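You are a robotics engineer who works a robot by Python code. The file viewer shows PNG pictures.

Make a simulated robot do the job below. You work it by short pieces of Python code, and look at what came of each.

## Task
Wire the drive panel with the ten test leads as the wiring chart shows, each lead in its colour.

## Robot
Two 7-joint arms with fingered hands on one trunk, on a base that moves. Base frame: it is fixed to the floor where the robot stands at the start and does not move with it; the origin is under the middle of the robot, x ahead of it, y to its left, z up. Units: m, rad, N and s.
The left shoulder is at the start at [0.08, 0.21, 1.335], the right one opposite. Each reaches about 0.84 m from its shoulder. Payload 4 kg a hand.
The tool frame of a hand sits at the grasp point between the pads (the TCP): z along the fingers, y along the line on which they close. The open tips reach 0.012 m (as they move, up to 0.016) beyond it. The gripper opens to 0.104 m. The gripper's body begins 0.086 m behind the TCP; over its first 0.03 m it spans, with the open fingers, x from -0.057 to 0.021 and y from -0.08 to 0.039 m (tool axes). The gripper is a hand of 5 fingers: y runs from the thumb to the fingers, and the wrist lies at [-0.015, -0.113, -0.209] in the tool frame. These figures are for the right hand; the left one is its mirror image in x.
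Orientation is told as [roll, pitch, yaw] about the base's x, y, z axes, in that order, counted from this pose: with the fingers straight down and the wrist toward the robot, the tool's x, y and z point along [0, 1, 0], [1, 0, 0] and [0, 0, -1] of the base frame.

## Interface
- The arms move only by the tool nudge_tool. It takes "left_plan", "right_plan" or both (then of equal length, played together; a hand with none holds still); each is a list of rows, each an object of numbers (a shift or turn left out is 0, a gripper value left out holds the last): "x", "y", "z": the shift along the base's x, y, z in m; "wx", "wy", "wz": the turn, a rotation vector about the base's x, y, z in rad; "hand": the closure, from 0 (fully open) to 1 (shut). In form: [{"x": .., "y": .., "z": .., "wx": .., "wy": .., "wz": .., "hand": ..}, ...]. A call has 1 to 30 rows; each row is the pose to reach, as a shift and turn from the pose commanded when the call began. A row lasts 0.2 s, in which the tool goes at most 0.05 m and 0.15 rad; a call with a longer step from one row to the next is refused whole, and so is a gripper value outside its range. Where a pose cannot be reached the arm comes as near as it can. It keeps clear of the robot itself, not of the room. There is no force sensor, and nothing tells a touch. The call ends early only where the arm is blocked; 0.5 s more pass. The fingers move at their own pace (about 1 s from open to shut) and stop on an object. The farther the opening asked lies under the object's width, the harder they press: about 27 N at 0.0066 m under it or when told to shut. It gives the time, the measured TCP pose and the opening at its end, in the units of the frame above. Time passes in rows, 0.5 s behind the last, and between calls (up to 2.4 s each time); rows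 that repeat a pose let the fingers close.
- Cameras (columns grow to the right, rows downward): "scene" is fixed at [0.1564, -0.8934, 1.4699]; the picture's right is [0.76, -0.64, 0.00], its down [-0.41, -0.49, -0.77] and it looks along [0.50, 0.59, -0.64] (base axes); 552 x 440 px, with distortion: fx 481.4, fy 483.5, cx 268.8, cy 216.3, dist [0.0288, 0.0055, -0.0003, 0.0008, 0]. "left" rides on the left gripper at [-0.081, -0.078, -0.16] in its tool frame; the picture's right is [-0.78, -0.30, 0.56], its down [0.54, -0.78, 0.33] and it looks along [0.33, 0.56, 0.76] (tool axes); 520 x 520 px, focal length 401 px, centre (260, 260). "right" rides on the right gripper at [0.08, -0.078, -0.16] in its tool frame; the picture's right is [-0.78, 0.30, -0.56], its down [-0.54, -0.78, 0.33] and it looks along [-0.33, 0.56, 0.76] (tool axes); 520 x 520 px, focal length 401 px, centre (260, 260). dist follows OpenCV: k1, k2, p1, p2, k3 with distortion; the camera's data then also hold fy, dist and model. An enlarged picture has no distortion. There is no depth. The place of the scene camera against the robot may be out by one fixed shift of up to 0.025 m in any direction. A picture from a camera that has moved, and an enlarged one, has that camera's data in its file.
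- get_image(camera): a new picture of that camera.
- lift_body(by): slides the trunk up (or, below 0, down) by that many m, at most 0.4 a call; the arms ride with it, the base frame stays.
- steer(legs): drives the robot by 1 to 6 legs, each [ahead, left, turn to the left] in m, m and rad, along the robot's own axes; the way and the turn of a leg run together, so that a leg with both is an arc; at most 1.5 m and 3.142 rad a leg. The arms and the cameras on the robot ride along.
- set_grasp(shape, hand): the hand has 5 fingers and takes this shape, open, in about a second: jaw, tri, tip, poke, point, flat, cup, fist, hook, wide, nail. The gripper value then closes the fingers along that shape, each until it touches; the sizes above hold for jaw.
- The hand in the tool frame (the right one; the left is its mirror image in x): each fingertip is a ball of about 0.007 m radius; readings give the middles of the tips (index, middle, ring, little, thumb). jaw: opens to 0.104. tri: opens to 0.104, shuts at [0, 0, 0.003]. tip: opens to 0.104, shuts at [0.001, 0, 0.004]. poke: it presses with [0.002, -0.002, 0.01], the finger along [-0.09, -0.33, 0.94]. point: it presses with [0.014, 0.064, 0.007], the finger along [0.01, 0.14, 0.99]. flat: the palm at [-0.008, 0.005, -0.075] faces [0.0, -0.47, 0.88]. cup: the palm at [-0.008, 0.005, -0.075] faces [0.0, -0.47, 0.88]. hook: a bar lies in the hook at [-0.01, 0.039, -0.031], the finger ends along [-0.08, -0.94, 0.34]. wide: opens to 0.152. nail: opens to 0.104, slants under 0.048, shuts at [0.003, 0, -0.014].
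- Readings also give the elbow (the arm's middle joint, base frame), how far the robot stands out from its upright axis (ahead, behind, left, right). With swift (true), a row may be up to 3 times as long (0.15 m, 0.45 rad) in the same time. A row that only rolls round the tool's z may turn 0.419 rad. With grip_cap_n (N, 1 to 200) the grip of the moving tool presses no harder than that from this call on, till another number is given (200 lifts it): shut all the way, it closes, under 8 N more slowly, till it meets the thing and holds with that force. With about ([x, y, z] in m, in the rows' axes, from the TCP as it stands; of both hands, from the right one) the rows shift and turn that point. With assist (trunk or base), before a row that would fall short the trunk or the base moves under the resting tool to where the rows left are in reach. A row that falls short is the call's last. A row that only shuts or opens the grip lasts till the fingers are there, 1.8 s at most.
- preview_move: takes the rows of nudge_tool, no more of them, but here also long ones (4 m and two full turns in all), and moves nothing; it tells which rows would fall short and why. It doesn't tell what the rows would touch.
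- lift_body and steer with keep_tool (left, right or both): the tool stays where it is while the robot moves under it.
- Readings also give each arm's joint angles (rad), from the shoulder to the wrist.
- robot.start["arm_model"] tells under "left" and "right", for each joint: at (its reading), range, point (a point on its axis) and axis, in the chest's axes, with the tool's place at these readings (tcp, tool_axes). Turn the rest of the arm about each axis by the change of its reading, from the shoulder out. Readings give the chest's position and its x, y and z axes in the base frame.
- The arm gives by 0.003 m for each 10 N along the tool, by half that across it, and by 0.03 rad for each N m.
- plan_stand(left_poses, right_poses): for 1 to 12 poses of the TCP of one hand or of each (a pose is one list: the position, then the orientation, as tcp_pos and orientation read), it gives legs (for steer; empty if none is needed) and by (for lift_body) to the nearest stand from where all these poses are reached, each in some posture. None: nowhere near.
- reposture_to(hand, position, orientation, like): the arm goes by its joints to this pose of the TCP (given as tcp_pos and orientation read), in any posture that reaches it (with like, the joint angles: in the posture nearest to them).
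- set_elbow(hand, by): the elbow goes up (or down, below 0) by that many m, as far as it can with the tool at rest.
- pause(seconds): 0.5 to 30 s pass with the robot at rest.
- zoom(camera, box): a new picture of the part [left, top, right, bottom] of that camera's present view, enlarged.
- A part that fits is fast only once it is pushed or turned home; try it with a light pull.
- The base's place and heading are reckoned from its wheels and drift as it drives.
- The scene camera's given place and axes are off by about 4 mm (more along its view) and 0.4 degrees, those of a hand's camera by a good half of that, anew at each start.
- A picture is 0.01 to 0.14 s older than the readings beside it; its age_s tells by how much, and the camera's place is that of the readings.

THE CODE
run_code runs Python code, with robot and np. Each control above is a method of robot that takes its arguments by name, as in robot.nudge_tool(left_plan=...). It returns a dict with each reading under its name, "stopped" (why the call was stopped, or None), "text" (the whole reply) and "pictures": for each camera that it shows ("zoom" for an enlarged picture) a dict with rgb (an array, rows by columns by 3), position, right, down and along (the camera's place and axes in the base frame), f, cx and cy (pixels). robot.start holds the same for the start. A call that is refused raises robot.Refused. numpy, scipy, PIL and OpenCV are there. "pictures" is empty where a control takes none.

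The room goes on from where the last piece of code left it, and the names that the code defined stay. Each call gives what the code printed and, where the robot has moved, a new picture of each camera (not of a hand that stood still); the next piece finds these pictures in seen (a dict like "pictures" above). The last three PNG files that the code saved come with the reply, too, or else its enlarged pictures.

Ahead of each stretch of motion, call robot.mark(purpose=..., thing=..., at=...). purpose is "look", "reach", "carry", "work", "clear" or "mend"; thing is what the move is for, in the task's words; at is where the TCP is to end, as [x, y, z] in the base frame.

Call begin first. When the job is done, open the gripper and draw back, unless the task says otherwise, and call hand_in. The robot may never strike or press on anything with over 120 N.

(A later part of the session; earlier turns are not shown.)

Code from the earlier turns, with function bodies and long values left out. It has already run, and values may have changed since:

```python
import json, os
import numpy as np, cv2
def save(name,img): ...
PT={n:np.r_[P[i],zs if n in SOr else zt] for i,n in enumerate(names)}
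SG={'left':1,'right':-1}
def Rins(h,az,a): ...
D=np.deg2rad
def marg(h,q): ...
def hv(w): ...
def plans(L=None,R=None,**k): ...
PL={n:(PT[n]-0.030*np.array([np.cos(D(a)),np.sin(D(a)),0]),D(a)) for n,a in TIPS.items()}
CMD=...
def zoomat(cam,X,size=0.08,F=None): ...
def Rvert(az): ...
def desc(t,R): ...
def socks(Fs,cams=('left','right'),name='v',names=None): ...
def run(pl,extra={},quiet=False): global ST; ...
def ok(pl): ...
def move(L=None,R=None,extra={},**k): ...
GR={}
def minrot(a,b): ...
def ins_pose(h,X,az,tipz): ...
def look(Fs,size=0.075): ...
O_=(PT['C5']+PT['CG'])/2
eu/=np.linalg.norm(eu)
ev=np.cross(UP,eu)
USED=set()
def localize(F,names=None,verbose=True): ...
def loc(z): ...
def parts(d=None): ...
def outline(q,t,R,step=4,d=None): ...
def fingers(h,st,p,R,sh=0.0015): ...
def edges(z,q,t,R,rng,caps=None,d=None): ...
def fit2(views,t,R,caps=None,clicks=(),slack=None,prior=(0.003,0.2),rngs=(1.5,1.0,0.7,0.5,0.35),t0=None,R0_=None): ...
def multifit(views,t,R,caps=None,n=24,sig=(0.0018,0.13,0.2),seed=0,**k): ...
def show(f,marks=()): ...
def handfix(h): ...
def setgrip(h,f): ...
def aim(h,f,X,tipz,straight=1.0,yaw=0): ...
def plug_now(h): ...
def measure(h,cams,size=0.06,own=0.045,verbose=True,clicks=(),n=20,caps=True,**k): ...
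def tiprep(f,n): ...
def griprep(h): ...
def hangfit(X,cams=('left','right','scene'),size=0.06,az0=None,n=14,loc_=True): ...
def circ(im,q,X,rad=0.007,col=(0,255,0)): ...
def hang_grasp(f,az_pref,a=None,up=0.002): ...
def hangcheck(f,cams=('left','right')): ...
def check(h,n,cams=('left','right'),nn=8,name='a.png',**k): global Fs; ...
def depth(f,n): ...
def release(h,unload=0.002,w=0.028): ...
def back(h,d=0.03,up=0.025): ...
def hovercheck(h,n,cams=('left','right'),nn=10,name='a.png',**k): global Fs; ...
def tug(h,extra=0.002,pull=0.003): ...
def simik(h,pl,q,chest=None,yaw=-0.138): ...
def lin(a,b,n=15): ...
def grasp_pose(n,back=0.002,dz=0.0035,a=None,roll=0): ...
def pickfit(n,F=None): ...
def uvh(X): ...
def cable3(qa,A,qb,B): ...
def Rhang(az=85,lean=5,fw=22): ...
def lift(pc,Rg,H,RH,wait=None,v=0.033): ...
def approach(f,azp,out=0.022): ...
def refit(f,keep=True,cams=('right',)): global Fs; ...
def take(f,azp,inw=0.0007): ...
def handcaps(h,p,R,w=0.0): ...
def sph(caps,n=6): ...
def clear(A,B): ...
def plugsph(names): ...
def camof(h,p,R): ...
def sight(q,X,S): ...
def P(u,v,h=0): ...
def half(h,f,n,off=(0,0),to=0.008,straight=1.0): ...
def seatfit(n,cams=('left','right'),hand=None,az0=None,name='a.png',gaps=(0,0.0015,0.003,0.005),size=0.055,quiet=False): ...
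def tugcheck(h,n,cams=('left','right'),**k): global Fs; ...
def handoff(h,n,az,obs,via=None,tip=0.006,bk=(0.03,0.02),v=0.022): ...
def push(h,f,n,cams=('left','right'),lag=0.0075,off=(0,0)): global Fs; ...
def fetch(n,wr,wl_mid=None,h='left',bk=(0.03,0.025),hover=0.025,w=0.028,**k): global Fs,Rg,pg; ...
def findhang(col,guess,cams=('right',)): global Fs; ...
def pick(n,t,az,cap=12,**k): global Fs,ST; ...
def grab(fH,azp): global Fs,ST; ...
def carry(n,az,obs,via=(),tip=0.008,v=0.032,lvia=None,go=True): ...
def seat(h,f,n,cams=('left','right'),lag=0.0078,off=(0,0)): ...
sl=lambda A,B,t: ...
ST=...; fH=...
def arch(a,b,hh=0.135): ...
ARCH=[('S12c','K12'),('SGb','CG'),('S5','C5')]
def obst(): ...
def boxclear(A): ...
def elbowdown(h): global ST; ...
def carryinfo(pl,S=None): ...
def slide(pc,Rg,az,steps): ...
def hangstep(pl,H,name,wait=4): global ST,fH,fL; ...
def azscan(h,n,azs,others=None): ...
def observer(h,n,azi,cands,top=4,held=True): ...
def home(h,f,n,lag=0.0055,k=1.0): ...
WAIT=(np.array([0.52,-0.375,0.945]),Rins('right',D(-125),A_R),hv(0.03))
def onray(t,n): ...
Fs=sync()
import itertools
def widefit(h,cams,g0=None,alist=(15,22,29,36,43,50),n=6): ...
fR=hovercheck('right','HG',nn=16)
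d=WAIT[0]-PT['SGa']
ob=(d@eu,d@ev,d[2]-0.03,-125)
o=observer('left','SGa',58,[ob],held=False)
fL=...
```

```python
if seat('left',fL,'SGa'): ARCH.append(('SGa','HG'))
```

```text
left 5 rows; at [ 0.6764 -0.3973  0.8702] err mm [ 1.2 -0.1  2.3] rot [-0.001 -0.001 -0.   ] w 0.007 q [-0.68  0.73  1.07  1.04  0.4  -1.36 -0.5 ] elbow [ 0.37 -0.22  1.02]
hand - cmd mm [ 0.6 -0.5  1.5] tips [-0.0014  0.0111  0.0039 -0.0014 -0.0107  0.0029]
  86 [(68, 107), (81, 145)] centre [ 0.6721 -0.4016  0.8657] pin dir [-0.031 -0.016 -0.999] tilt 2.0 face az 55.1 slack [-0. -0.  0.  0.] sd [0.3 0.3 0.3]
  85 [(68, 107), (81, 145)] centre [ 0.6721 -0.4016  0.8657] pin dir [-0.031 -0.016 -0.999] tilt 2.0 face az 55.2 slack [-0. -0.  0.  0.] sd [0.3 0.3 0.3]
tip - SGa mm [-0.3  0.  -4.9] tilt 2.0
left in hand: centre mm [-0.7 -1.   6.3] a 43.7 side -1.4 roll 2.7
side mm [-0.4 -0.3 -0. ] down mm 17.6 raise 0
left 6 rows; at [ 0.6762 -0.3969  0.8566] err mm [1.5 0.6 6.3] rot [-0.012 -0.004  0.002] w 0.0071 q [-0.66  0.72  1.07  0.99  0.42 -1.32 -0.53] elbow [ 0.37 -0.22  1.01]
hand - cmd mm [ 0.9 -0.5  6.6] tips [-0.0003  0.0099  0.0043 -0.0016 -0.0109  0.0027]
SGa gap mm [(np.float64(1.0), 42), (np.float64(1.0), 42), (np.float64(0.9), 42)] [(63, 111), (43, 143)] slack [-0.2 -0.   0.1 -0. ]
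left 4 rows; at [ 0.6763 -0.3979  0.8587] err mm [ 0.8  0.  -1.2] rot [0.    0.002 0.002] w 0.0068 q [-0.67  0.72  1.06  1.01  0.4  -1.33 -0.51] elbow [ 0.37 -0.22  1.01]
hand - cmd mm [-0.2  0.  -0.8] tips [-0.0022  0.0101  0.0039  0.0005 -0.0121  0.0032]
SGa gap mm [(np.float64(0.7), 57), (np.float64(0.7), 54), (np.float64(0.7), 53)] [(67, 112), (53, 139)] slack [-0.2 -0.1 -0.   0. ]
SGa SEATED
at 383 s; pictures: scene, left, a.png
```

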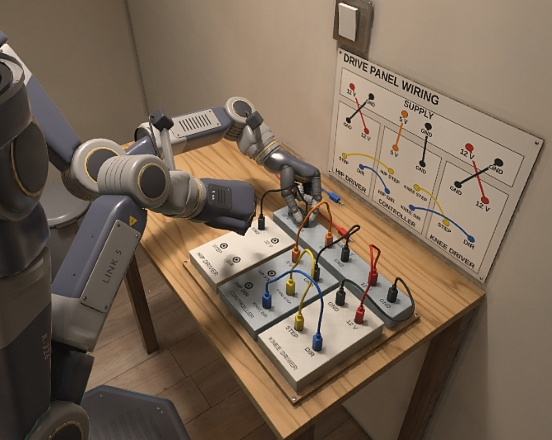

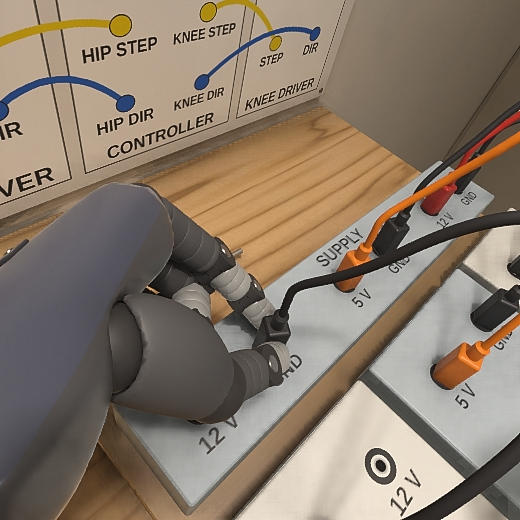

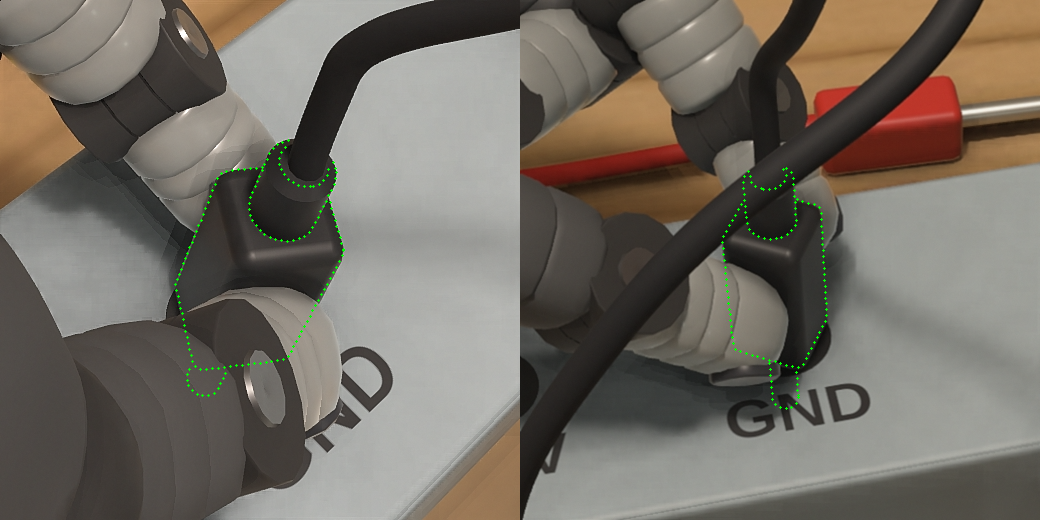

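```python
GRs=dict(GR); GR['left']=None
print(PL['red2_L'])
for a in (42,44,46):
    pg,Rg=grasp_pose('red2_L',dz=0.003,a=D(a)); A=sph(handcaps('left',pg,Rg,0.007)); print(a,boxclear(A),clear(A,obst()))
pg,Rg=grasp_pose('red2_L',dz=0.003,a=D(44)); R0l=CMD['left'][1]
wl=[(np.array([0.735,-0.31,0.92]),sl(R0l,Rg,0.15),None),(np.array([0.775,-0.19,0.90]),sl(R0l,Rg,0.65),None)]
pl=plans(L=[back('left')]+wl+[(pg+[0,0,0.025],Rg,hv(0.026),0.025)],v=0.042,w=0.13); carryinfo(pl); print(len(pl['left']),ok(pl))
qs,pt=simik('left',pl['left'],ST['left_joint angles']); print(np.round(qs[::4],2),min(marg('left',q) for q in qs)); print(np.round(pt,3))
GR.update(GRs)
save('b.png',robot.zoom(camera='scene',box=[220,150,380,280])['pictures']['zoom']['rgb'])
```

```text
(array([ 0.7822, -0.1597,  0.805 ]), np.float64(1.4466971083608868))
42 (np.float64(0.017962357366391308), np.float64(0.011537140237450116), np.float64(0.044977369366406485)) 0.04212321801244016
44 (np.float64(0.011602781661428713), np.float64(0.01115795124215957), np.float64(0.04501897165803851)) 0.0393823603134644
46 (np.float64(0.005163396605827004), np.float64(0.010765516507073025), np.float64(0.04505894064921543)) 0.03372225498971877
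boots 0.000..0.000; hands 0.117; leads L 0.028 R 0.054; box L 0.037 R 0.092; wall 0.046
18 True
[[-0.67  0.72  1.06  1.    0.4  -1.33 -0.51]
 [-0.53  0.82  0.96  1.1   0.23 -1.47 -0.45]
 [-0.46  0.82  0.75  1.22 -0.12 -1.43 -0.43]
 [-0.51  0.71  0.58  1.24 -0.52 -1.24 -0.27]
 [-0.55  0.64  0.42  0.94 -1.09 -1.07  0.2 ]] 0.5193591420491981
[[ 0.248 -0.069  1.315]
 [ 0.248 -0.069  1.245]
 [ 0.29  -0.103  1.173]
 [ 0.372 -0.179  0.995]
 [ 0.464 -0.21   1.008]
 [ 0.654 -0.284  0.996]
 [ 0.7   -0.251  0.956]]
at 383 s; pictures: scene, b.png
```

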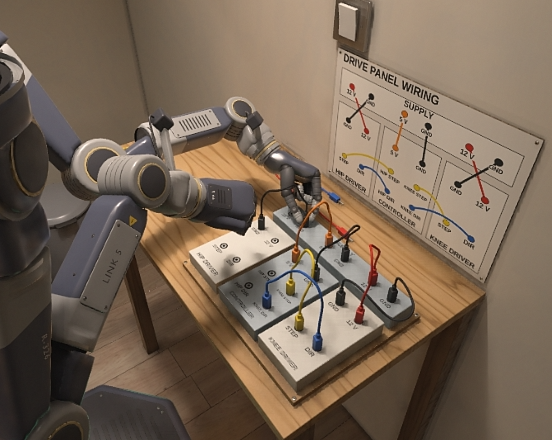

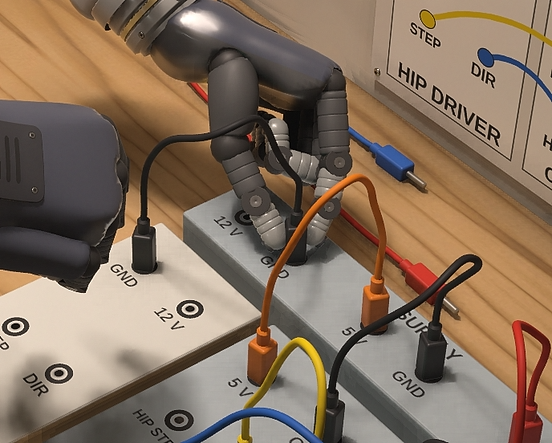

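```python
t,az=fetch('red2_L',None,wl,dz=0.003,w=0.026,a=D(44))
```

```text
boots 0.000..0.000; hands 0.117; leads L 0.028 R 0.054; box L 0.036 R 0.092; wall 0.046
left 18 rows; at [ 0.7827 -0.1642  0.8357] err mm [-0.4  0.4  0.5] rot [ 0.003 -0.003  0.   ] w 0.0257 q [-0.54  0.64  0.38  0.92 -1.12 -1.08  0.25] elbow [ 0.37 -0.18  0.99]
red2_L seen at [ 0.7801 -0.1593  0.805 ] az 77.0 vs map mm [-2.1  0.4  0. ] az 82.9
at 389 s; pictures: scene, left, a.png
```

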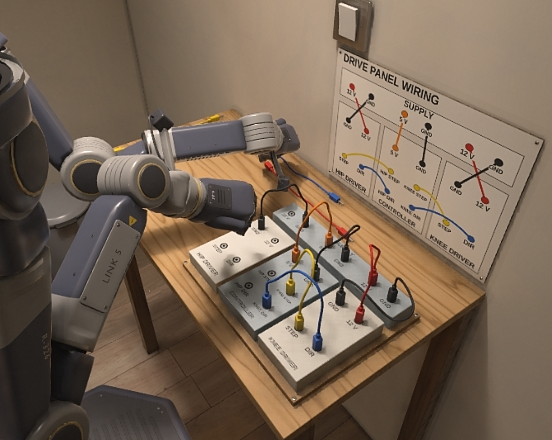

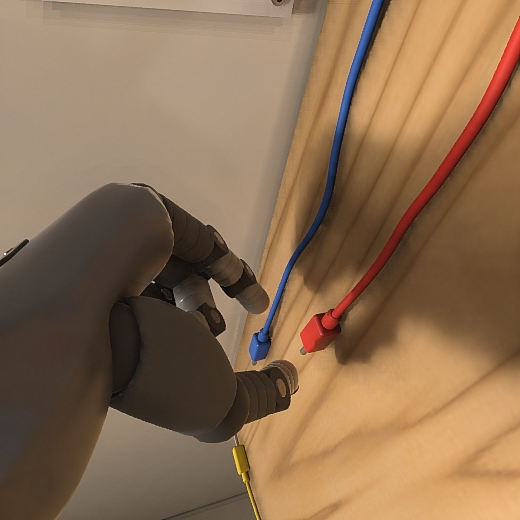

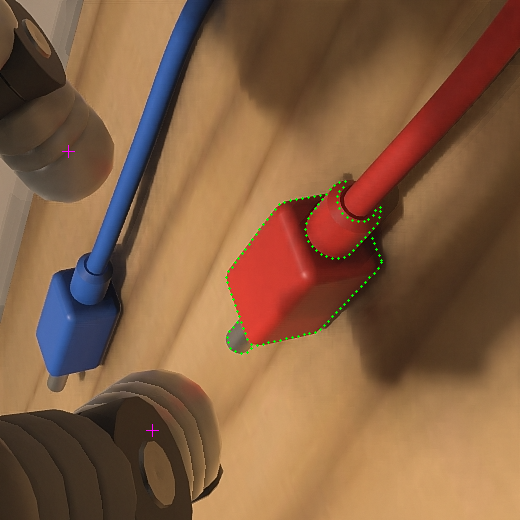

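```python
t=onray(t,'red2_L')
old=PL['red2_L']
for az_ in (77,80):
  for a in (42,44):
    PL['red2_L']=(t,D(az_)); pg,Rg=grasp_pose('red2_L',dz=0.003,a=D(a)); A=sph(handcaps('left',pg,Rg,0.007)); print(az_,a,np.round(boxclear(A),4),round(clear(A,obst()),3))
PL['red2_L']=old
tb,azb=pickfit('blue2_L')
```

```text
on ray [ 0.7803 -0.1588  0.8047]
77 42 [0.0183 0.0113 0.0501] 0.035
77 44 [0.0116 0.0109 0.0503] 0.033
80 42 [0.0177 0.0113 0.0486] 0.04
80 44 [0.0114 0.0109 0.0487] 0.038
blue2_L seen at [ 0.8351 -0.064   0.805 ] az 85.7 vs map mm [-0.7  0.4  0. ] az 86.9
at 389 s; pictures: a.png
```

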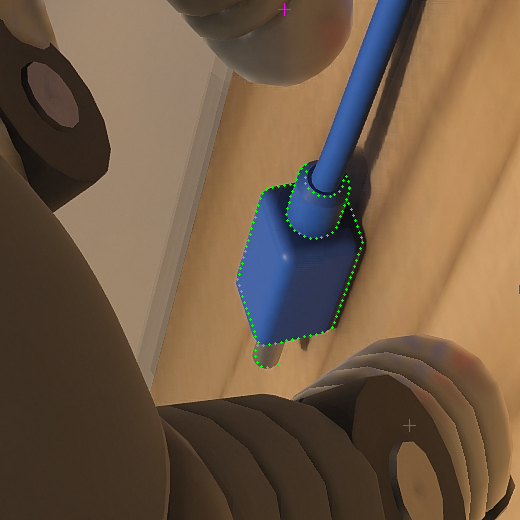

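```python
pc,Rg=pick('red2_L',t,D(78.5),dz=0.003,a=D(44))
```

```text
left 4 rows; at [ 0.7817 -0.165   0.8119] err mm [ 0.7 -1.1  2. ] rot [-0.001 -0.001  0.003] w 0.0089 q [-0.53  0.58  0.37  0.92 -1.1  -0.98  0.24] elbow [ 0.36 -0.16  0.98]
[-0.0009  0.0093  0.003   0.0002 -0.0102  0.0011]
  43 [(70, 108)] centre [ 0.7813 -0.1602  0.8065] pin dir [0.179 0.984 0.006] tilt 90.4 face az -27.7 slack [-0. -0.] sd [0.7 0.7 0.4]
  42 [(70, 108)] centre [ 0.7813 -0.1602  0.8065] pin dir [0.178 0.984 0.006] tilt 90.4 face az -28.0 slack [-0. -0.] sd [0.7 0.7 0.4]
left in hand: centre mm [-0.4 -1.2  6.4] a 43.7 side -1.1 roll 1.2
at 391 s; pictures: scene, left, c.png
```

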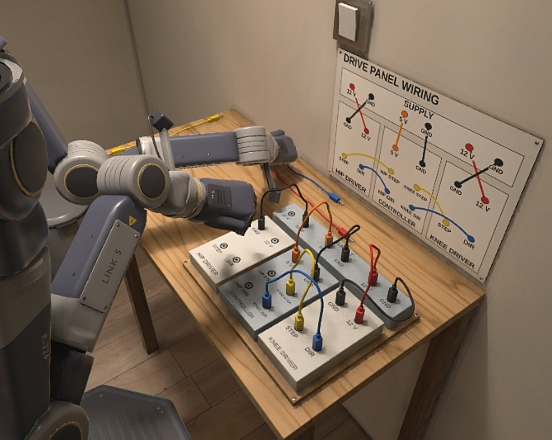

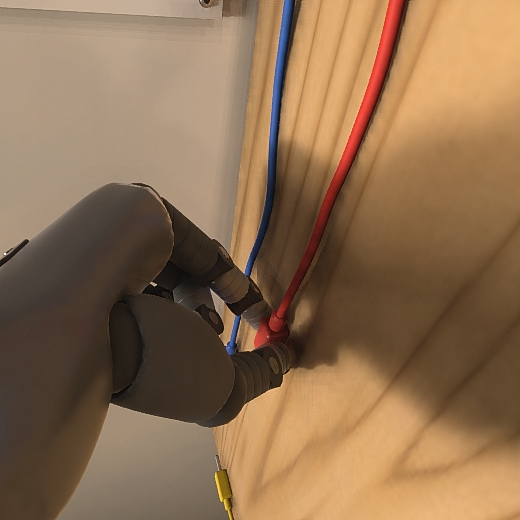

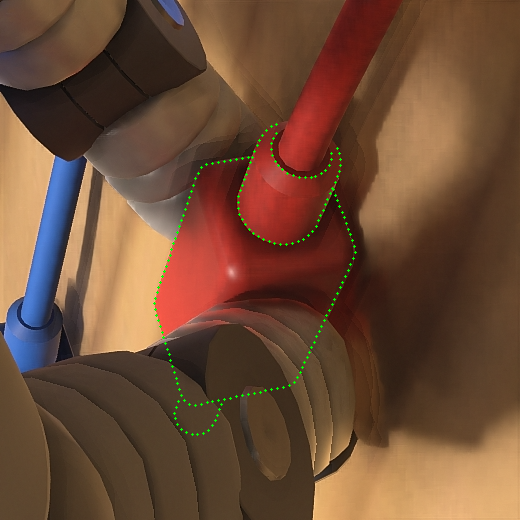

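```python
H=np.array([0.60,-0.20,1.11]); RH=Rhang(85,10,20)
wl=[(pc+[0,0.004,0.03],Rg,1.0,0.015),(np.array([0.775,-0.15,0.95]),sl(Rg,RH,0.35),1.0,0.03),(np.array([0.735,-0.16,1.075]),sl(Rg,RH,0.75),1.0,0.026),(H,RH,1.0,0.02)]
pl=plans(L=wl,v=0.035,w=0.13); carryinfo(pl); print(len(pl['left']))
qs,pt=simik('left',pl['left'],ST['left_joint angles']); print(np.round(qs[::5],2),min(marg('left',q) for q in qs))
def hangstep(pl,H,name,wait=4):
    global ST,fH,fL
    robot.mark(purpose='carry',thing=name,at=list(H)); run(pl); ST=robot.pause(seconds=wait)
    fH=findhang(name,H+[-0.025,-0.07,-0.21])
    G=GR['left'][1]; a=np.rad2deg(np.arctan2(G[2,0],SG['left']*G[0,0]))
    fL=widefit('left',('left','scene'),alist=(a-14,a-7,a),n=5); setgrip('left',fL); griprep('left'); save('a.png',show(fL))
if ok(pl): hangstep(pl,H,'red lead',5)
```

```text
boots 0.000..0.000; hands 0.110; leads L 0.039 R 0.054; box L 0.072 R 0.092; wall 0.051
21
[[-0.53  0.58  0.37  0.91 -1.1  -0.98  0.24]
 [-0.55  0.57  0.48  1.39 -0.73 -1.12 -0.14]
 [-0.53  0.72  0.56  1.77 -0.42 -1.44 -0.32]
 [-0.62  0.71  0.62  2.06 -0.32 -1.64 -0.26]
 [-0.81  0.59  0.63  2.35 -0.33 -1.77 -0.1 ]] 0.21565046813894062
left 21 rows; at [ 0.5998 -0.2013  1.11  ] err mm [-0.2 -1.3 -0. ] rot [ 0.002 -0.001  0.005] w 0.0071 q [-0.82  0.6   0.63  2.35 -0.34 -1.78 -0.11] elbow [ 0.33 -0.2   0.99]
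[(np.float64(5.8), [0.576, -0.278, 0.89], 60), (np.float64(4.8), [0.576, -0.278, 0.89], 45)]
  83 [(123, 155)] centre [ 0.5722 -0.2795  0.8968] pin dir [ 0.012 -0.022 -1.   ] tilt 1.5 face az 56.7 slack [ 0. -0.] sd [0.7 0.4 1.3]
  83 [(122, 155)] centre [ 0.5723 -0.2794  0.8967] pin dir [ 0.012 -0.022 -1.   ] tilt 1.4 face az 56.7 slack [ 0. -0.] sd [0.7 0.5 1.3]
hanging: centre [ 0.5722 -0.2795  0.8968] pin dir [ 0.012 -0.022 -1.   ] tilt 1.5 face az 56.7 [(123, 155)]
a 29.705926638108465
  64 [(77, 113), (40, 98)] centre [ 0.6006 -0.2017  1.1037] pin dir [ 0.291  0.698 -0.655] tilt 49.1 face az 96.5 slack [-0.   0.   0.3  0.1] sd [0.5 0.3 0.4]
  64 [(78, 113), (39, 97)] centre [ 0.6006 -0.2017  1.1037] pin dir [ 0.291  0.698 -0.654] tilt 49.2 face az 97.0 slack [-0.   0.   0.2  0.1] sd [0.5 0.3 0.4]
a 36.705926638108465
  65 [(77, 113), (42, 97)] centre [ 0.6006 -0.2017  1.1037] pin dir [ 0.292  0.696 -0.656] tilt 49.0 face az 97.2 slack [-0.1  0.   0.3  0.2] sd [0.5 0.3 0.4]
  64 [(77, 113), (40, 98)] centre [ 0.6006 -0.2017  1.1037] pin dir [ 0.291  0.698 -0.655] tilt 49.1 face az 96.5 slack [-0.   0.   0.2  0.1] sd [0.5 0.3 0.4]
a 43.705926638108465
  62 [(76, 113), (39, 98)] centre [ 0.6006 -0.2017  1.1037] pin dir [ 0.291  0.697 -0.655] tilt 49.1 face az 96.7 slack [-0.   0.   0.3  0.2] sd [0.5 0.3 0.4]
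  14 [(43, 108), (24, 103)] centre [ 0.6007 -0.201   1.1033] pin dir [ 0.332  0.662 -0.672] tilt 47.8 face az 96.0 slack [-0.  -0.  -0.   0.1] sd [0.6 0.4 0.5]
left in hand: centre mm [-0.3 -1.8  6.3] a 35.8 side -0.6 roll 5.5
at 404 s; pictures: scene, left, b.png, a.png
```

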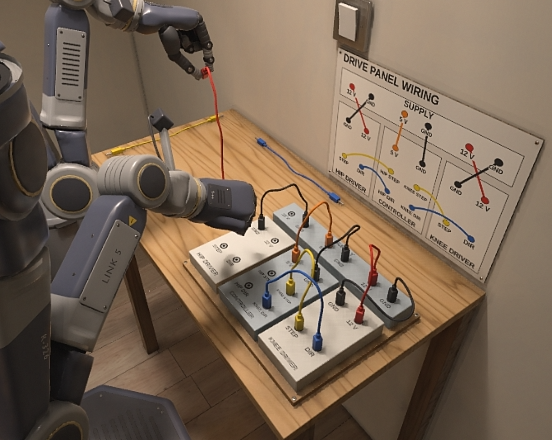

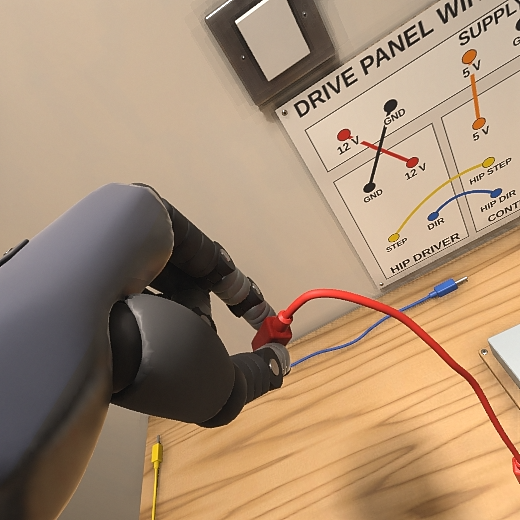

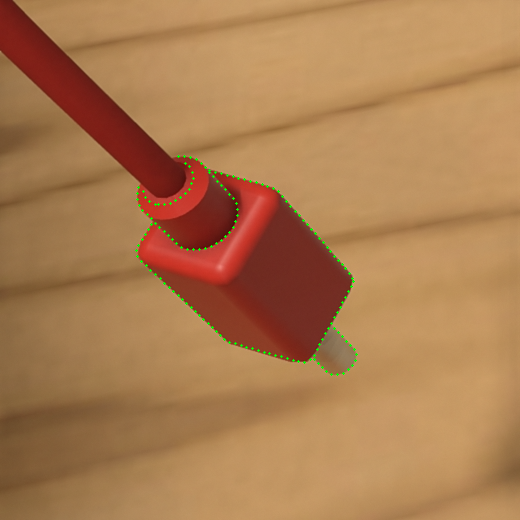

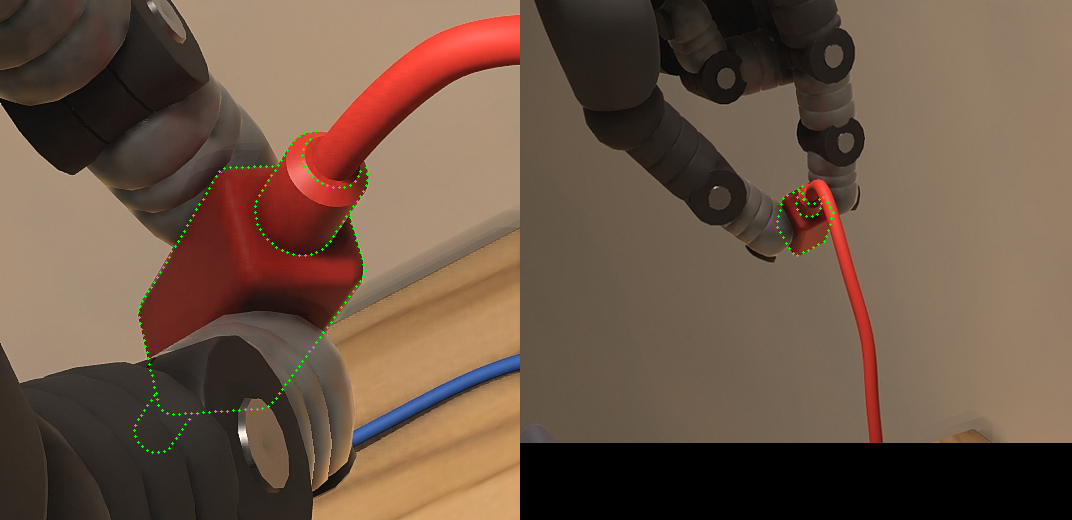

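```python
zs=loc(zoomat('scene',P(-0.11,0.035,0.06),0.2,Fs['scene'])); zr=loc(zoomat('right',P(-0.11,0.035,0.06),0.16,Fs['right']))
save('a.png',np.concatenate([np.pad(zs['rgb'],((0,520-zs['rgb'].shape[0]),(0,0),(0,0))),zr['rgb']],1)); os.remove('b.png')
print(zs['rgb'].shape,zr['rgb'].shape)
```

```text
(443, 552, 3) (520, 520, 3)
at 404 s; pictures: a.png
```

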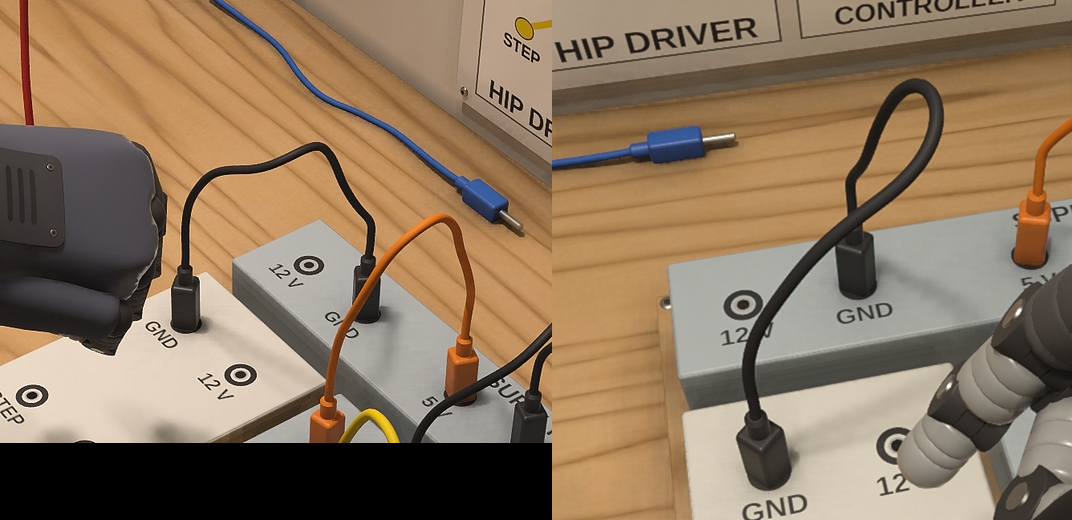

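```python
def rayof(q,u,v):
    d=q['along']+(u-q['cx'])/q['f']*q['right']+(v-q['cy'])/q['f']*q['down']; return d/np.linalg.norm(d)
def dens(pl,n=120):
    pl=np.array(pl,float); s=np.r_[0,np.cumsum(np.linalg.norm(np.diff(pl,axis=0),axis=1))]; t=np.linspace(0,s[-1],n); return np.c_[np.interp(t,s,pl[:,0]),np.interp(t,s,pl[:,1])]
def curve3(q1,p1,q2,p2,n=120):
    A=np.array([rayof(q1,*x) for x in dens(p1,n)]); B=np.array([rayof(q2,*x) for x in dens(p2,n)]); b=q2['position']-q1['position']
    N=np.cross(A[:,None],B[None]); C=np.abs(N@b)/np.linalg.norm(N,axis=2)
    Dm=np.full((n,n),np.inf); Dm[0,0]=C[0,0]
    for i in range(n):
        for j in range(n):
            if i or j: Dm[i,j]=C[i,j]+min(Dm[i-1,j]+3e-4 if i else np.inf,Dm[i,j-1]+3e-4 if j else np.inf,Dm[i-1,j-1] if i and j else np.inf)
    i=j=n-1; out=[]
    while i or j:
        s=np.linalg.lstsq(np.c_[A[i],-B[j]],b,rcond=None)[0]; out.append((q1['position']+s[0]*A[i]+q2['position']+s[1]*B[j])/2)
        c=[(Dm[i-1,j-1] if i and j else np.inf,-1,-1),(Dm[i-1,j]+3e-4 if i else np.inf,-1,0),(Dm[i,j-1]+3e-4 if j else np.inf,0,-1)]; _,di,dj=min(c); i+=di; j+=dj
    return np.array(out[::-1])
p1=[(184,268),(187,210),(200,182),(225,171),(260,169),(290,158),(315,147),(328,155),(340,180),(358,210),(370,235),(369,258)]
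p2=np.array([(756,412),(750,360),(760,315),(790,275),(830,235),(880,198),(915,165),(935,125),(932,95),(917,85),(895,95),(878,130),(865,160),(852,185),(853,215)])-[552,0]
CB=curve3(zs['q'],p1,zr['q'],p2)
uvz=lambda X:np.round(np.c_[(X-O_)@eu,(X-O_)@ev,X[:,2]-O_[2]]*1000)
print(uvz(CB[::10]))
CUST={('SGa','HG'):np.c_[CB[::4],np.full(len(CB[::4]),0.004)]}
_arch=arch
def arch(a,b,hh=0.135): return CUST[(a,b)] if (a,b) in CUST else _arch(a,b,hh)
GR['right']=(np.array([-0.0025,-0.0025,0.005]),Rins('right',0,D(56)).T@Rvert(0))
azscan('right','H12',[-150,-160,-170,-180,-190]); azscan('left','S12a',[45,55,65,75,85],USED|{'H12'})
GR['right']=None
```

```text
[[-134.   -0.   37.]
 [-133.   -0.   54.]
 [-130.   -1.   73.]
 [-123.   -0.   88.]
 [-114.    0.  100.]
 [-104.    2.  108.]
 [ -94.    2.  115.]
 [ -85.    7.  119.]
 [ -78.   12.  126.]
 [ -76.   25.  127.]
 [ -82.   41.  111.]
 [ -86.   52.   90.]
 [ -89.   63.   69.]
 [ -91.   73.   48.]]
  right H12 az -150 plugs 5 mm, arches 1, panel 7 mm, reach 0.000/0.78
  right H12 az -160 plugs 9 mm, arches 5, panel 7 mm, reach 0.000/0.63
  right H12 az -170 plugs 8 mm, arches 9, panel 7 mm, reach 0.000/0.51
  right H12 az -180 plugs 4 mm, arches 6, panel 7 mm, reach 0.000/0.43
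  right H12 az -190 plugs 1 mm, arches 1, panel 7 mm, reach 0.000/0.43
  left S12a az 45 plugs 22 mm, arches 33, panel -2 mm, reach 0.000/0.59
  left S12a az 55 plugs 25 mm, arches 36, panel -2 mm, reach 0.000/0.80
  left S12a az 65 plugs 29 mm, arches 39, panel -2 mm, reach 0.000/0.84
  left S12a az 75 plugs 32 mm, arches 40, panel -2 mm, reach 0.000/0.94
  left S12a az 85 plugs 29 mm, arches 35, panel -2 mm, reach 0.000/1.13
at 404 s; pictures: none, as the robot has not moved
```

```python
fR=grab(fH,-130)
azscan('right','H12',[-155,-160,-165,-170,-175])
o=observer('right','H12',-165,itertools.product([-0.17,-0.15,-0.13,-0.11],[0.03,0.055,0.08,0.1,0.12],[0.02,0.035,0.05],[35,45,58,70]),top=8)
```

```text
grasp az -123 [ 0.5721 -0.2799  0.9015]
right 5 rows; at [ 0.5598 -0.2993  0.9049] err mm [-0.2 -1.1  0.4] rot [ 0.001 -0.004 -0.001] w 0.0273 q [-1.11 -0.04  0.33  1.96 -0.47 -1.18  1.44] elbow [ 0.17 -0.51  0.95]
  146 [(103, 138), (119, 155)] centre [ 0.5733 -0.279   0.8968] pin dir [ 0.014 -0.021 -1.   ] tilt 1.5 face az 56.6 slack [-0.1 -0.2  0.5  0.8] sd [0.3 0.2 0.6]
  145 [(102, 138), (119, 155)] centre [ 0.5733 -0.279   0.8968] pin dir [ 0.014 -0.021 -1.   ] tilt 1.5 face az 56.6 slack [-0.1 -0.2  0.5  0.8] sd [0.3 0.2 0.6]
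plug - ball mid mm: outward 22.6 along pinch 1.6 up -5.2
right 5 rows; at [ 0.5744 -0.2795  0.9001] err mm [ 0.3  0.3 -1.3] rot [-0.    -0.003 -0.001] w 0.0057 q [-1.11  0.03  0.32  1.88 -0.49 -1.18  1.44] elbow [ 0.18 -0.49  0.94]
[ 0.0007  0.0083  0.0036 -0.0002 -0.0134  0.0025]
  42 [(68, 103)] centre [ 0.5717 -0.277   0.8954] pin dir [ 0.006 -0.019 -1.   ] tilt 1.2 face az 58.1 slack [-0.  0.] sd [0.8 0.4 0.9]
  42 [(68, 103)] centre [ 0.5717 -0.277   0.8954] pin dir [ 0.006 -0.019 -1.   ] tilt 1.2 face az 58.1 slack [-0.  0.] sd [0.8 0.4 0.9]
right in hand: centre mm [-2.  -3.5  4.8] a 54.8 side -0.5 roll 1.5
  right H12 az -155 plugs 5 mm, arches 2, panel 6 mm, reach 0.000/0.73
  right H12 az -160 plugs 8 mm, arches 4, panel 6 mm, reach 0.000/0.65
  right H12 az -165 plugs 10 mm, arches 7, panel 6 mm, reach 0.000/0.58
  right H12 az -170 plugs 9 mm, arches 9, panel 6 mm, reach 0.000/0.52
  right H12 az -175 plugs 7 mm, arches 10, panel 6 mm, reach 0.000/0.47
  9.7 (-0.17, 0.12, 0.02, 35) [13.  9.  3.] 40 0.188 0.159 34
  9.7 (-0.15, 0.12, 0.02, 35) [15.  9.  3.] 39 0.173 0.141 35
  9.7 (-0.13, 0.12, 0.02, 35) [15.  9.  3.] 38 0.159 0.123 37
  9.7 (-0.11, 0.12, 0.02, 35) [14.  8.  3.] 37 0.147 0.105 38
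  9.7 (-0.17, 0.12, 0.035, 35) [14.  9.  3.] 53 0.188 0.161 35
  9.7 (-0.17, 0.1, 0.02, 35) [12.  9.  3.] 63 0.174 0.149 34
  9.6 (-0.15, 0.12, 0.035, 35) [14.  8.  3.] 52 0.175 0.143 37
  9.6 (-0.15, 0.1, 0.02, 35) [13.  8.  3.] 63 0.159 0.134 36
at 408 s; pictures: scene, right, b.png, a.png
```

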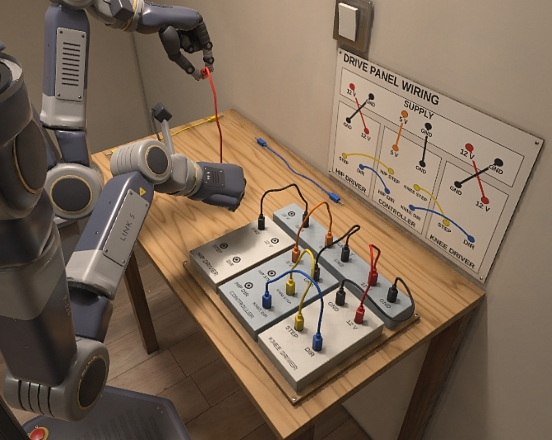

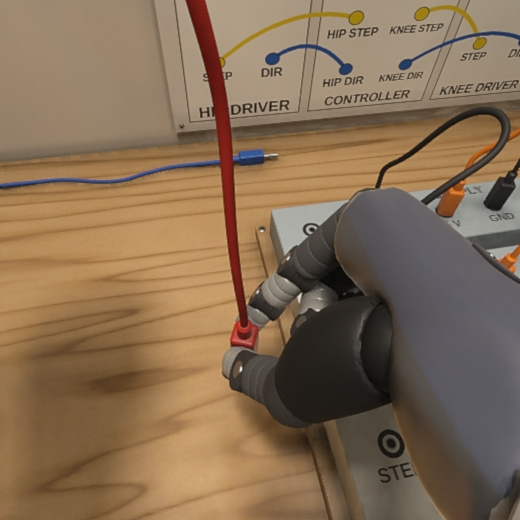

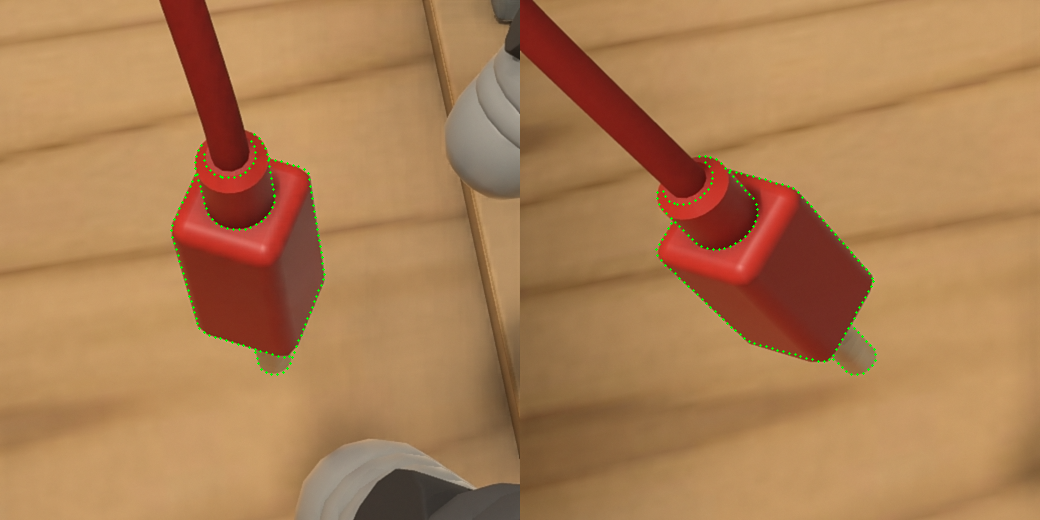

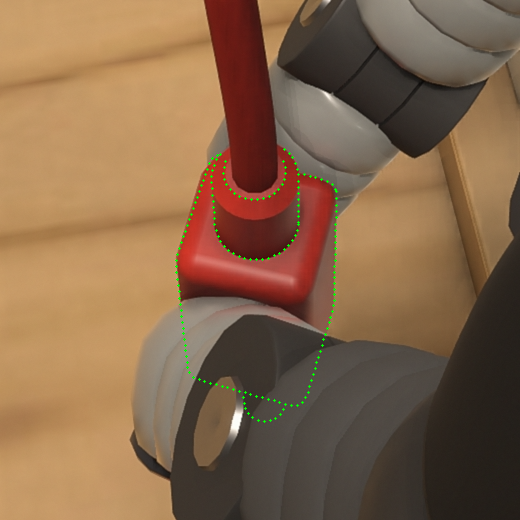

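```python
o=observer('right','H12',-168,[(-0.11,0.10,0.035,42),(-0.10,0.10,0.04,40),(-0.09,0.11,0.04,40),(-0.12,0.085,0.04,42),(-0.12,0.07,0.04,42),(-0.11,0.085,0.05,40),(-0.13,0.05,0.05,40),(-0.13,0.02,0.05,60),(-0.13,0.0,0.05,75)],top=9)
VIA=[(-0.175,-0.055,0.03,0.4),(-0.115,-0.05,0.028,0.9)]
carry('H12',-168,(-0.11,0.095,0.04,42),via=VIA,go=False)
```

```text
9.2 (-0.09, 0.11, 0.04, 40) [11.  6.  1.] 59 0.128 0.087 44
  9.1 (-0.11, 0.1, 0.035, 42) [12.  6.  1.] 61 0.132 0.1 42
  9.1 (-0.1, 0.1, 0.04, 40) [11.  6.  1.] 71 0.126 0.091 44
  9.0 (-0.12, 0.085, 0.04, 42) [11.  6.  1.] 83 0.129 0.106 42
  8.9 (-0.11, 0.085, 0.05, 40) [10.  5.  0.] 98 0.124 0.098 44
  8.8 (-0.12, 0.07, 0.04, 42) [11.  5.  0.] 102 0.119 0.097 43
  8.7 (-0.13, 0.05, 0.05, 40) [ 8.  5. -0.] 135 0.115 0.091 43
  7.3 (-0.13, 0.0, 0.05, 75) [ 8.  3. -2.] 111 0.088 0.08 45
  2.4 (-0.13, 0.02, 0.05, 60) [ 1.  3. -2.] 123 0.097 0.081 45
boots 0.149..0.207; hands 0.069; leads L 0.099 R 0.010; box L 0.052 R 0.008; wall 0.065
at 408 s; pictures: scene
```

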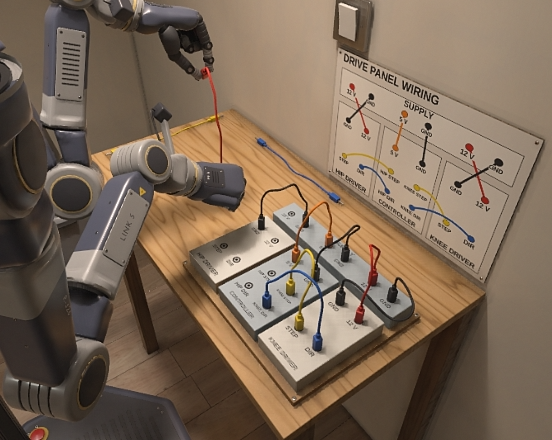

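```python
carry('H12',-168,(-0.11,0.085,0.05,41),via=VIA,v=0.028)
fR=hovercheck('right','H12',nn=16)
```

```text
boots 0.145..0.207; hands 0.069; leads L 0.098 R 0.010; box L 0.060 R 0.008; wall 0.074
left 14 rows; at [ 0.6972 -0.2898  0.9248] err mm [-0.1  1.4  0.7] rot [ 0.002  0.004 -0.003] w 0.0059 q [-0.19  0.93  0.88  0.71  0.38 -1.78 -0.67] elbow [ 0.46 -0.16  1.05]
right 14 rows; at [ 0.5972 -0.3996  0.8837] err mm [-1.2  0.3 -0.1] rot [0.002 0.003 0.003] w 0.0057 q [-1.03  0.14  0.34  1.72 -0.86 -1.53  2.02] elbow [ 0.2  -0.46  0.94]
sockets seen {'left': 3, 'right': 2} tips [ 0.0007  0.0083  0.0036 -0.0002 -0.0134  0.0025]
  108 [(121, 159), (54, 105)] centre [ 0.5983 -0.3975  0.8777] pin dir [ 0.026  0.015 -1.   ] tilt 1.7 face az 16.4 slack [-0.  -0.1  0.   0.1] sd [0.2 0.3 0.3]
  108 [(122, 159), (52, 105)] centre [ 0.5983 -0.3975  0.8778] pin dir [ 0.026  0.015 -1.   ] tilt 1.7 face az 16.4 slack [-0.  -0.1  0.   0.1] sd [0.2 0.3 0.3]
tip - H12 mm [ 0.3 -0.8  7.1] tilt 1.7
right in hand: centre mm [-1.9 -3.3  5.7] a 56.6 side -0.9 roll 4.3
at 411 s; pictures: scene, right, left, a.png
```

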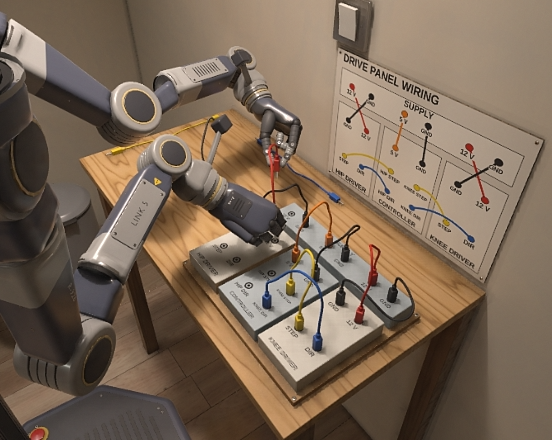

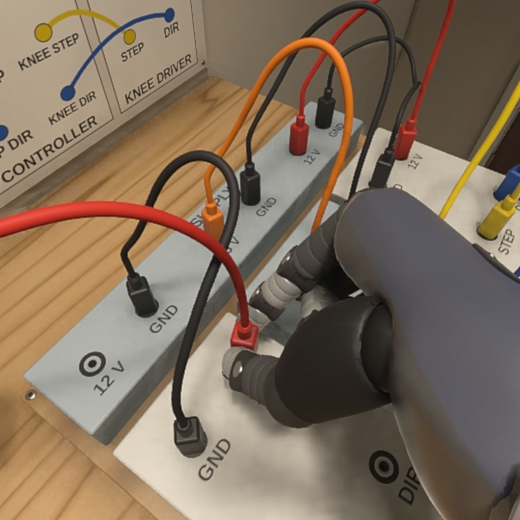

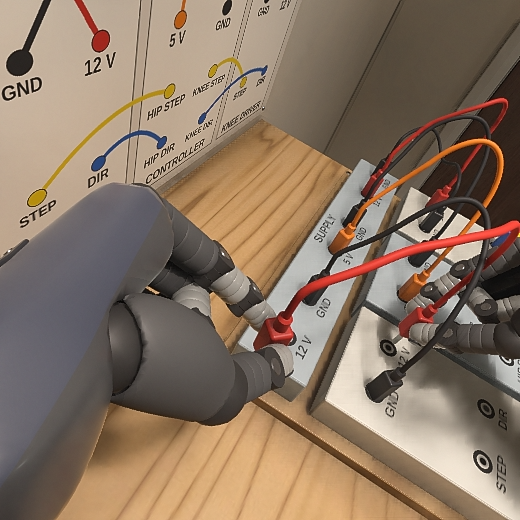

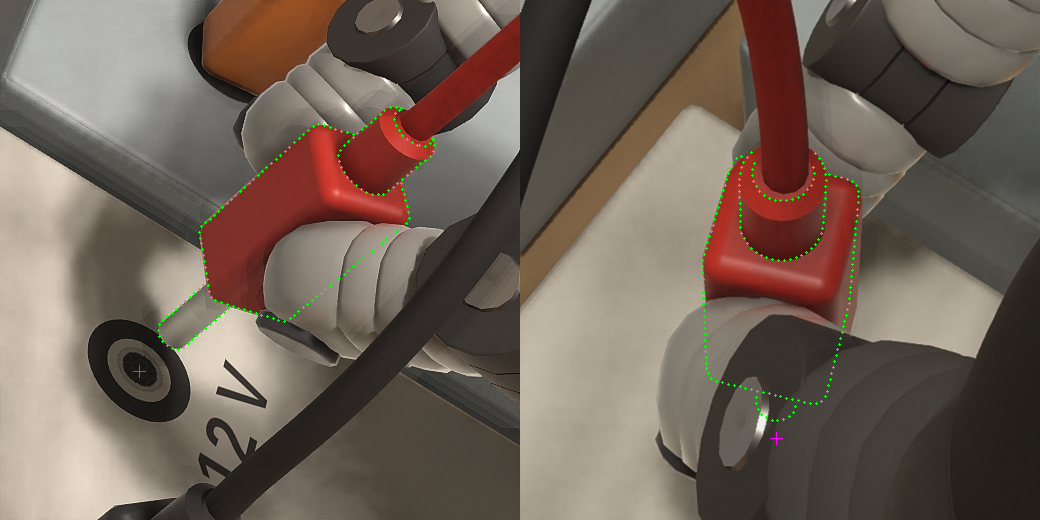

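```python
if seat('right',fR,'H12'):
    G=GR['left'][1]; a=np.rad2deg(np.arctan2(G[2,0],SG['left']*G[0,0]))
    fL=widefit('left',('left','scene'),alist=(a-5,a,a+7),n=5);setgrip('left',fL);griprep('left');save('c.png',show(fL))
    d=WAIT[0]-PT['S12a']; ob=(d@eu,d@ev,d[2]-0.03,-125)
    o=observer('left','S12a',58,[ob]+list(itertools.product([-0.02,0.01,0.04,0.07],[-0.17,-0.15],[0.03,0.055,0.08],[-125,-135,-150,-165])),top=8,held=False)
    observer('left','S12a',58,[ob],held=False)
```

```text
right 5 rows; at [ 0.5972 -0.3988  0.8708] err mm [-1.5 -0.3  2.2] rot [ 0.    -0.001  0.   ] w 0.006 q [-1.03  0.15  0.33  1.67 -0.86 -1.52  2.03] elbow [ 0.2  -0.46  0.94]
hand - cmd mm [-0.6 -1.1  2.2] tips [ 0.0007  0.0083  0.0036  0.0009 -0.013   0.0037]
  102 [(112, 152), (54, 105)] centre [ 0.5992 -0.3959  0.8655] pin dir [-0.007  0.009 -1.   ] tilt 0.6 face az 13.8 slack [-0.  0.  0. -0.] sd [0.2 0.3 0.3]
  101 [(110, 151), (55, 105)] centre [ 0.5992 -0.3959  0.8655] pin dir [-0.006  0.009 -1.   ] tilt 0.6 face az 13.6 slack [-0.  0.  0. -0.] sd [0.2 0.3 0.3]
tip - H12 mm [ 0.3  0.6 -5.1] tilt 0.6
right in hand: centre mm [-1.3 -3.5  5.4] a 56.2 side -1.6 roll 1.7
side mm [-0.3 -0.2 -0. ] down mm 16.7 raise 0
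right 6 rows; at [ 0.5976 -0.3991  0.8593] err mm [-0.8 -0.3  7.4] rot [ 0.002 -0.008  0.   ] w 0.0065 q [-1.03  0.13  0.33  1.64 -0.86 -1.49  2.06] elbow [ 0.2  -0.46  0.94]
hand - cmd mm [-0.3 -0.9  7.3] tips [ 0.0007  0.0083  0.0036  0.0016 -0.0122  0.0037]
H12 gap mm [(np.float64(0.3), 54), (np.float64(0.4), 52), (np.float64(0.4), 51)] [(74, 145), (48, 101)] slack [-0.5 -0.3 -0.4 -0.2]
right 4 rows; at [ 0.5975 -0.3988  0.8615] err mm [-0.6  0.7 -0.7] rot [0.    0.003 0.004] w 0.006 q [-1.03  0.14  0.33  1.65 -0.86 -1.5   2.05] elbow [ 0.2  -0.46  0.95]
hand - cmd mm [-0.2 -0.5 -1.4] tips [ 0.0007  0.0083  0.0036  0.     -0.0132  0.0033]
H12 gap mm [(np.float64(0.9), 76), (np.float64(0.9), 76), (np.float64(0.9), 75)] [(82, 149), (59, 105)] slack [-0.2 -0.1  0.1 -0.2]
H12 SEATED
a 30.833900364881053
  95 [(78, 116), (89, 171)] centre [ 0.6917 -0.2935  0.9202] pin dir [-0.013 -0.033 -0.999] tilt 2.0 face az 38.4 slack [-0.  -0.  -0.1  0.2] sd [0.2 0.3 0.4]
  90 [(76, 116), (86, 171)] centre [ 0.6917 -0.2935  0.9202] pin dir [-0.012 -0.034 -0.999] tilt 2.1 face az 38.3 slack [-0.  -0.  -0.1  0.2] sd [0.2 0.3 0.4]
a 35.83390036488105
  94 [(78, 117), (88, 171)] centre [ 0.6917 -0.2935  0.9202] pin dir [-0.013 -0.034 -0.999] tilt 2.1 face az 38.5 slack [-0.  -0.  -0.1  0.2] sd [0.2 0.3 0.4]
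  90 [(76, 116), (86, 171)] centre [ 0.6917 -0.2936  0.9202] pin dir [-0.013 -0.035 -0.999] tilt 2.1 face az 38.6 slack [-0.  -0.  -0.1  0.2] sd [0.2 0.3 0.4]
a 42.83390036488105
  92 [(77, 117), (87, 171)] centre [ 0.6917 -0.2936  0.9202] pin dir [-0.013 -0.035 -0.999] tilt 2.1 face az 38.9 slack [-0.  -0.  -0.1  0.2] sd [0.2 0.3 0.4]
  87 [(75, 116), (84, 171)] centre [ 0.6917 -0.2936  0.9202] pin dir [-0.013 -0.036 -0.999] tilt 2.2 face az 38.7 slack [-0.  -0.  -0.1  0.2] sd [0.2 0.3 0.4]
left in hand: centre mm [-0.  -1.6  6.9] a 37.6 side 0.4 roll 2.5
  9.7 (0.07, -0.17, 0.03, -135) [12.  8.  3.] 64 0.16 0.017 44
  9.7 (0.07, -0.17, 0.08, -125) [11.  7.  3.] 125 0.17 0.024 48
  9.6 (0.07, -0.17, 0.055, -135) [11.  7.  3.] 77 0.164 0.022 46
  9.6 (0.04, -0.17, 0.03, -125) [12.  7.  3.] 146 0.145 0.031 43
  9.6 (0.07, -0.15, 0.08, -125) [10.  6.  3.] 126 0.155 0.024 51
  9.6 (0.07, -0.15, 0.055, -135) [10.  6.  3.] 82 0.148 0.015 49
  9.5 (0.04, -0.15, 0.03, -125) [11.  6.  2.] 151 0.127 0.027 46
  9.5 (0.07, -0.17, 0.08, -135) [10.  6.  2.] 89 0.171 0.03 49
  9.2 (np.float64(0.029040409081579472), np.float64(-0.1531836231108585), np.float64(0.07311042202489729), -125) [9. 5. 1.] 176 0.135 0.053 50
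at 415 s; pictures: scene, right, a.png, c.png
```

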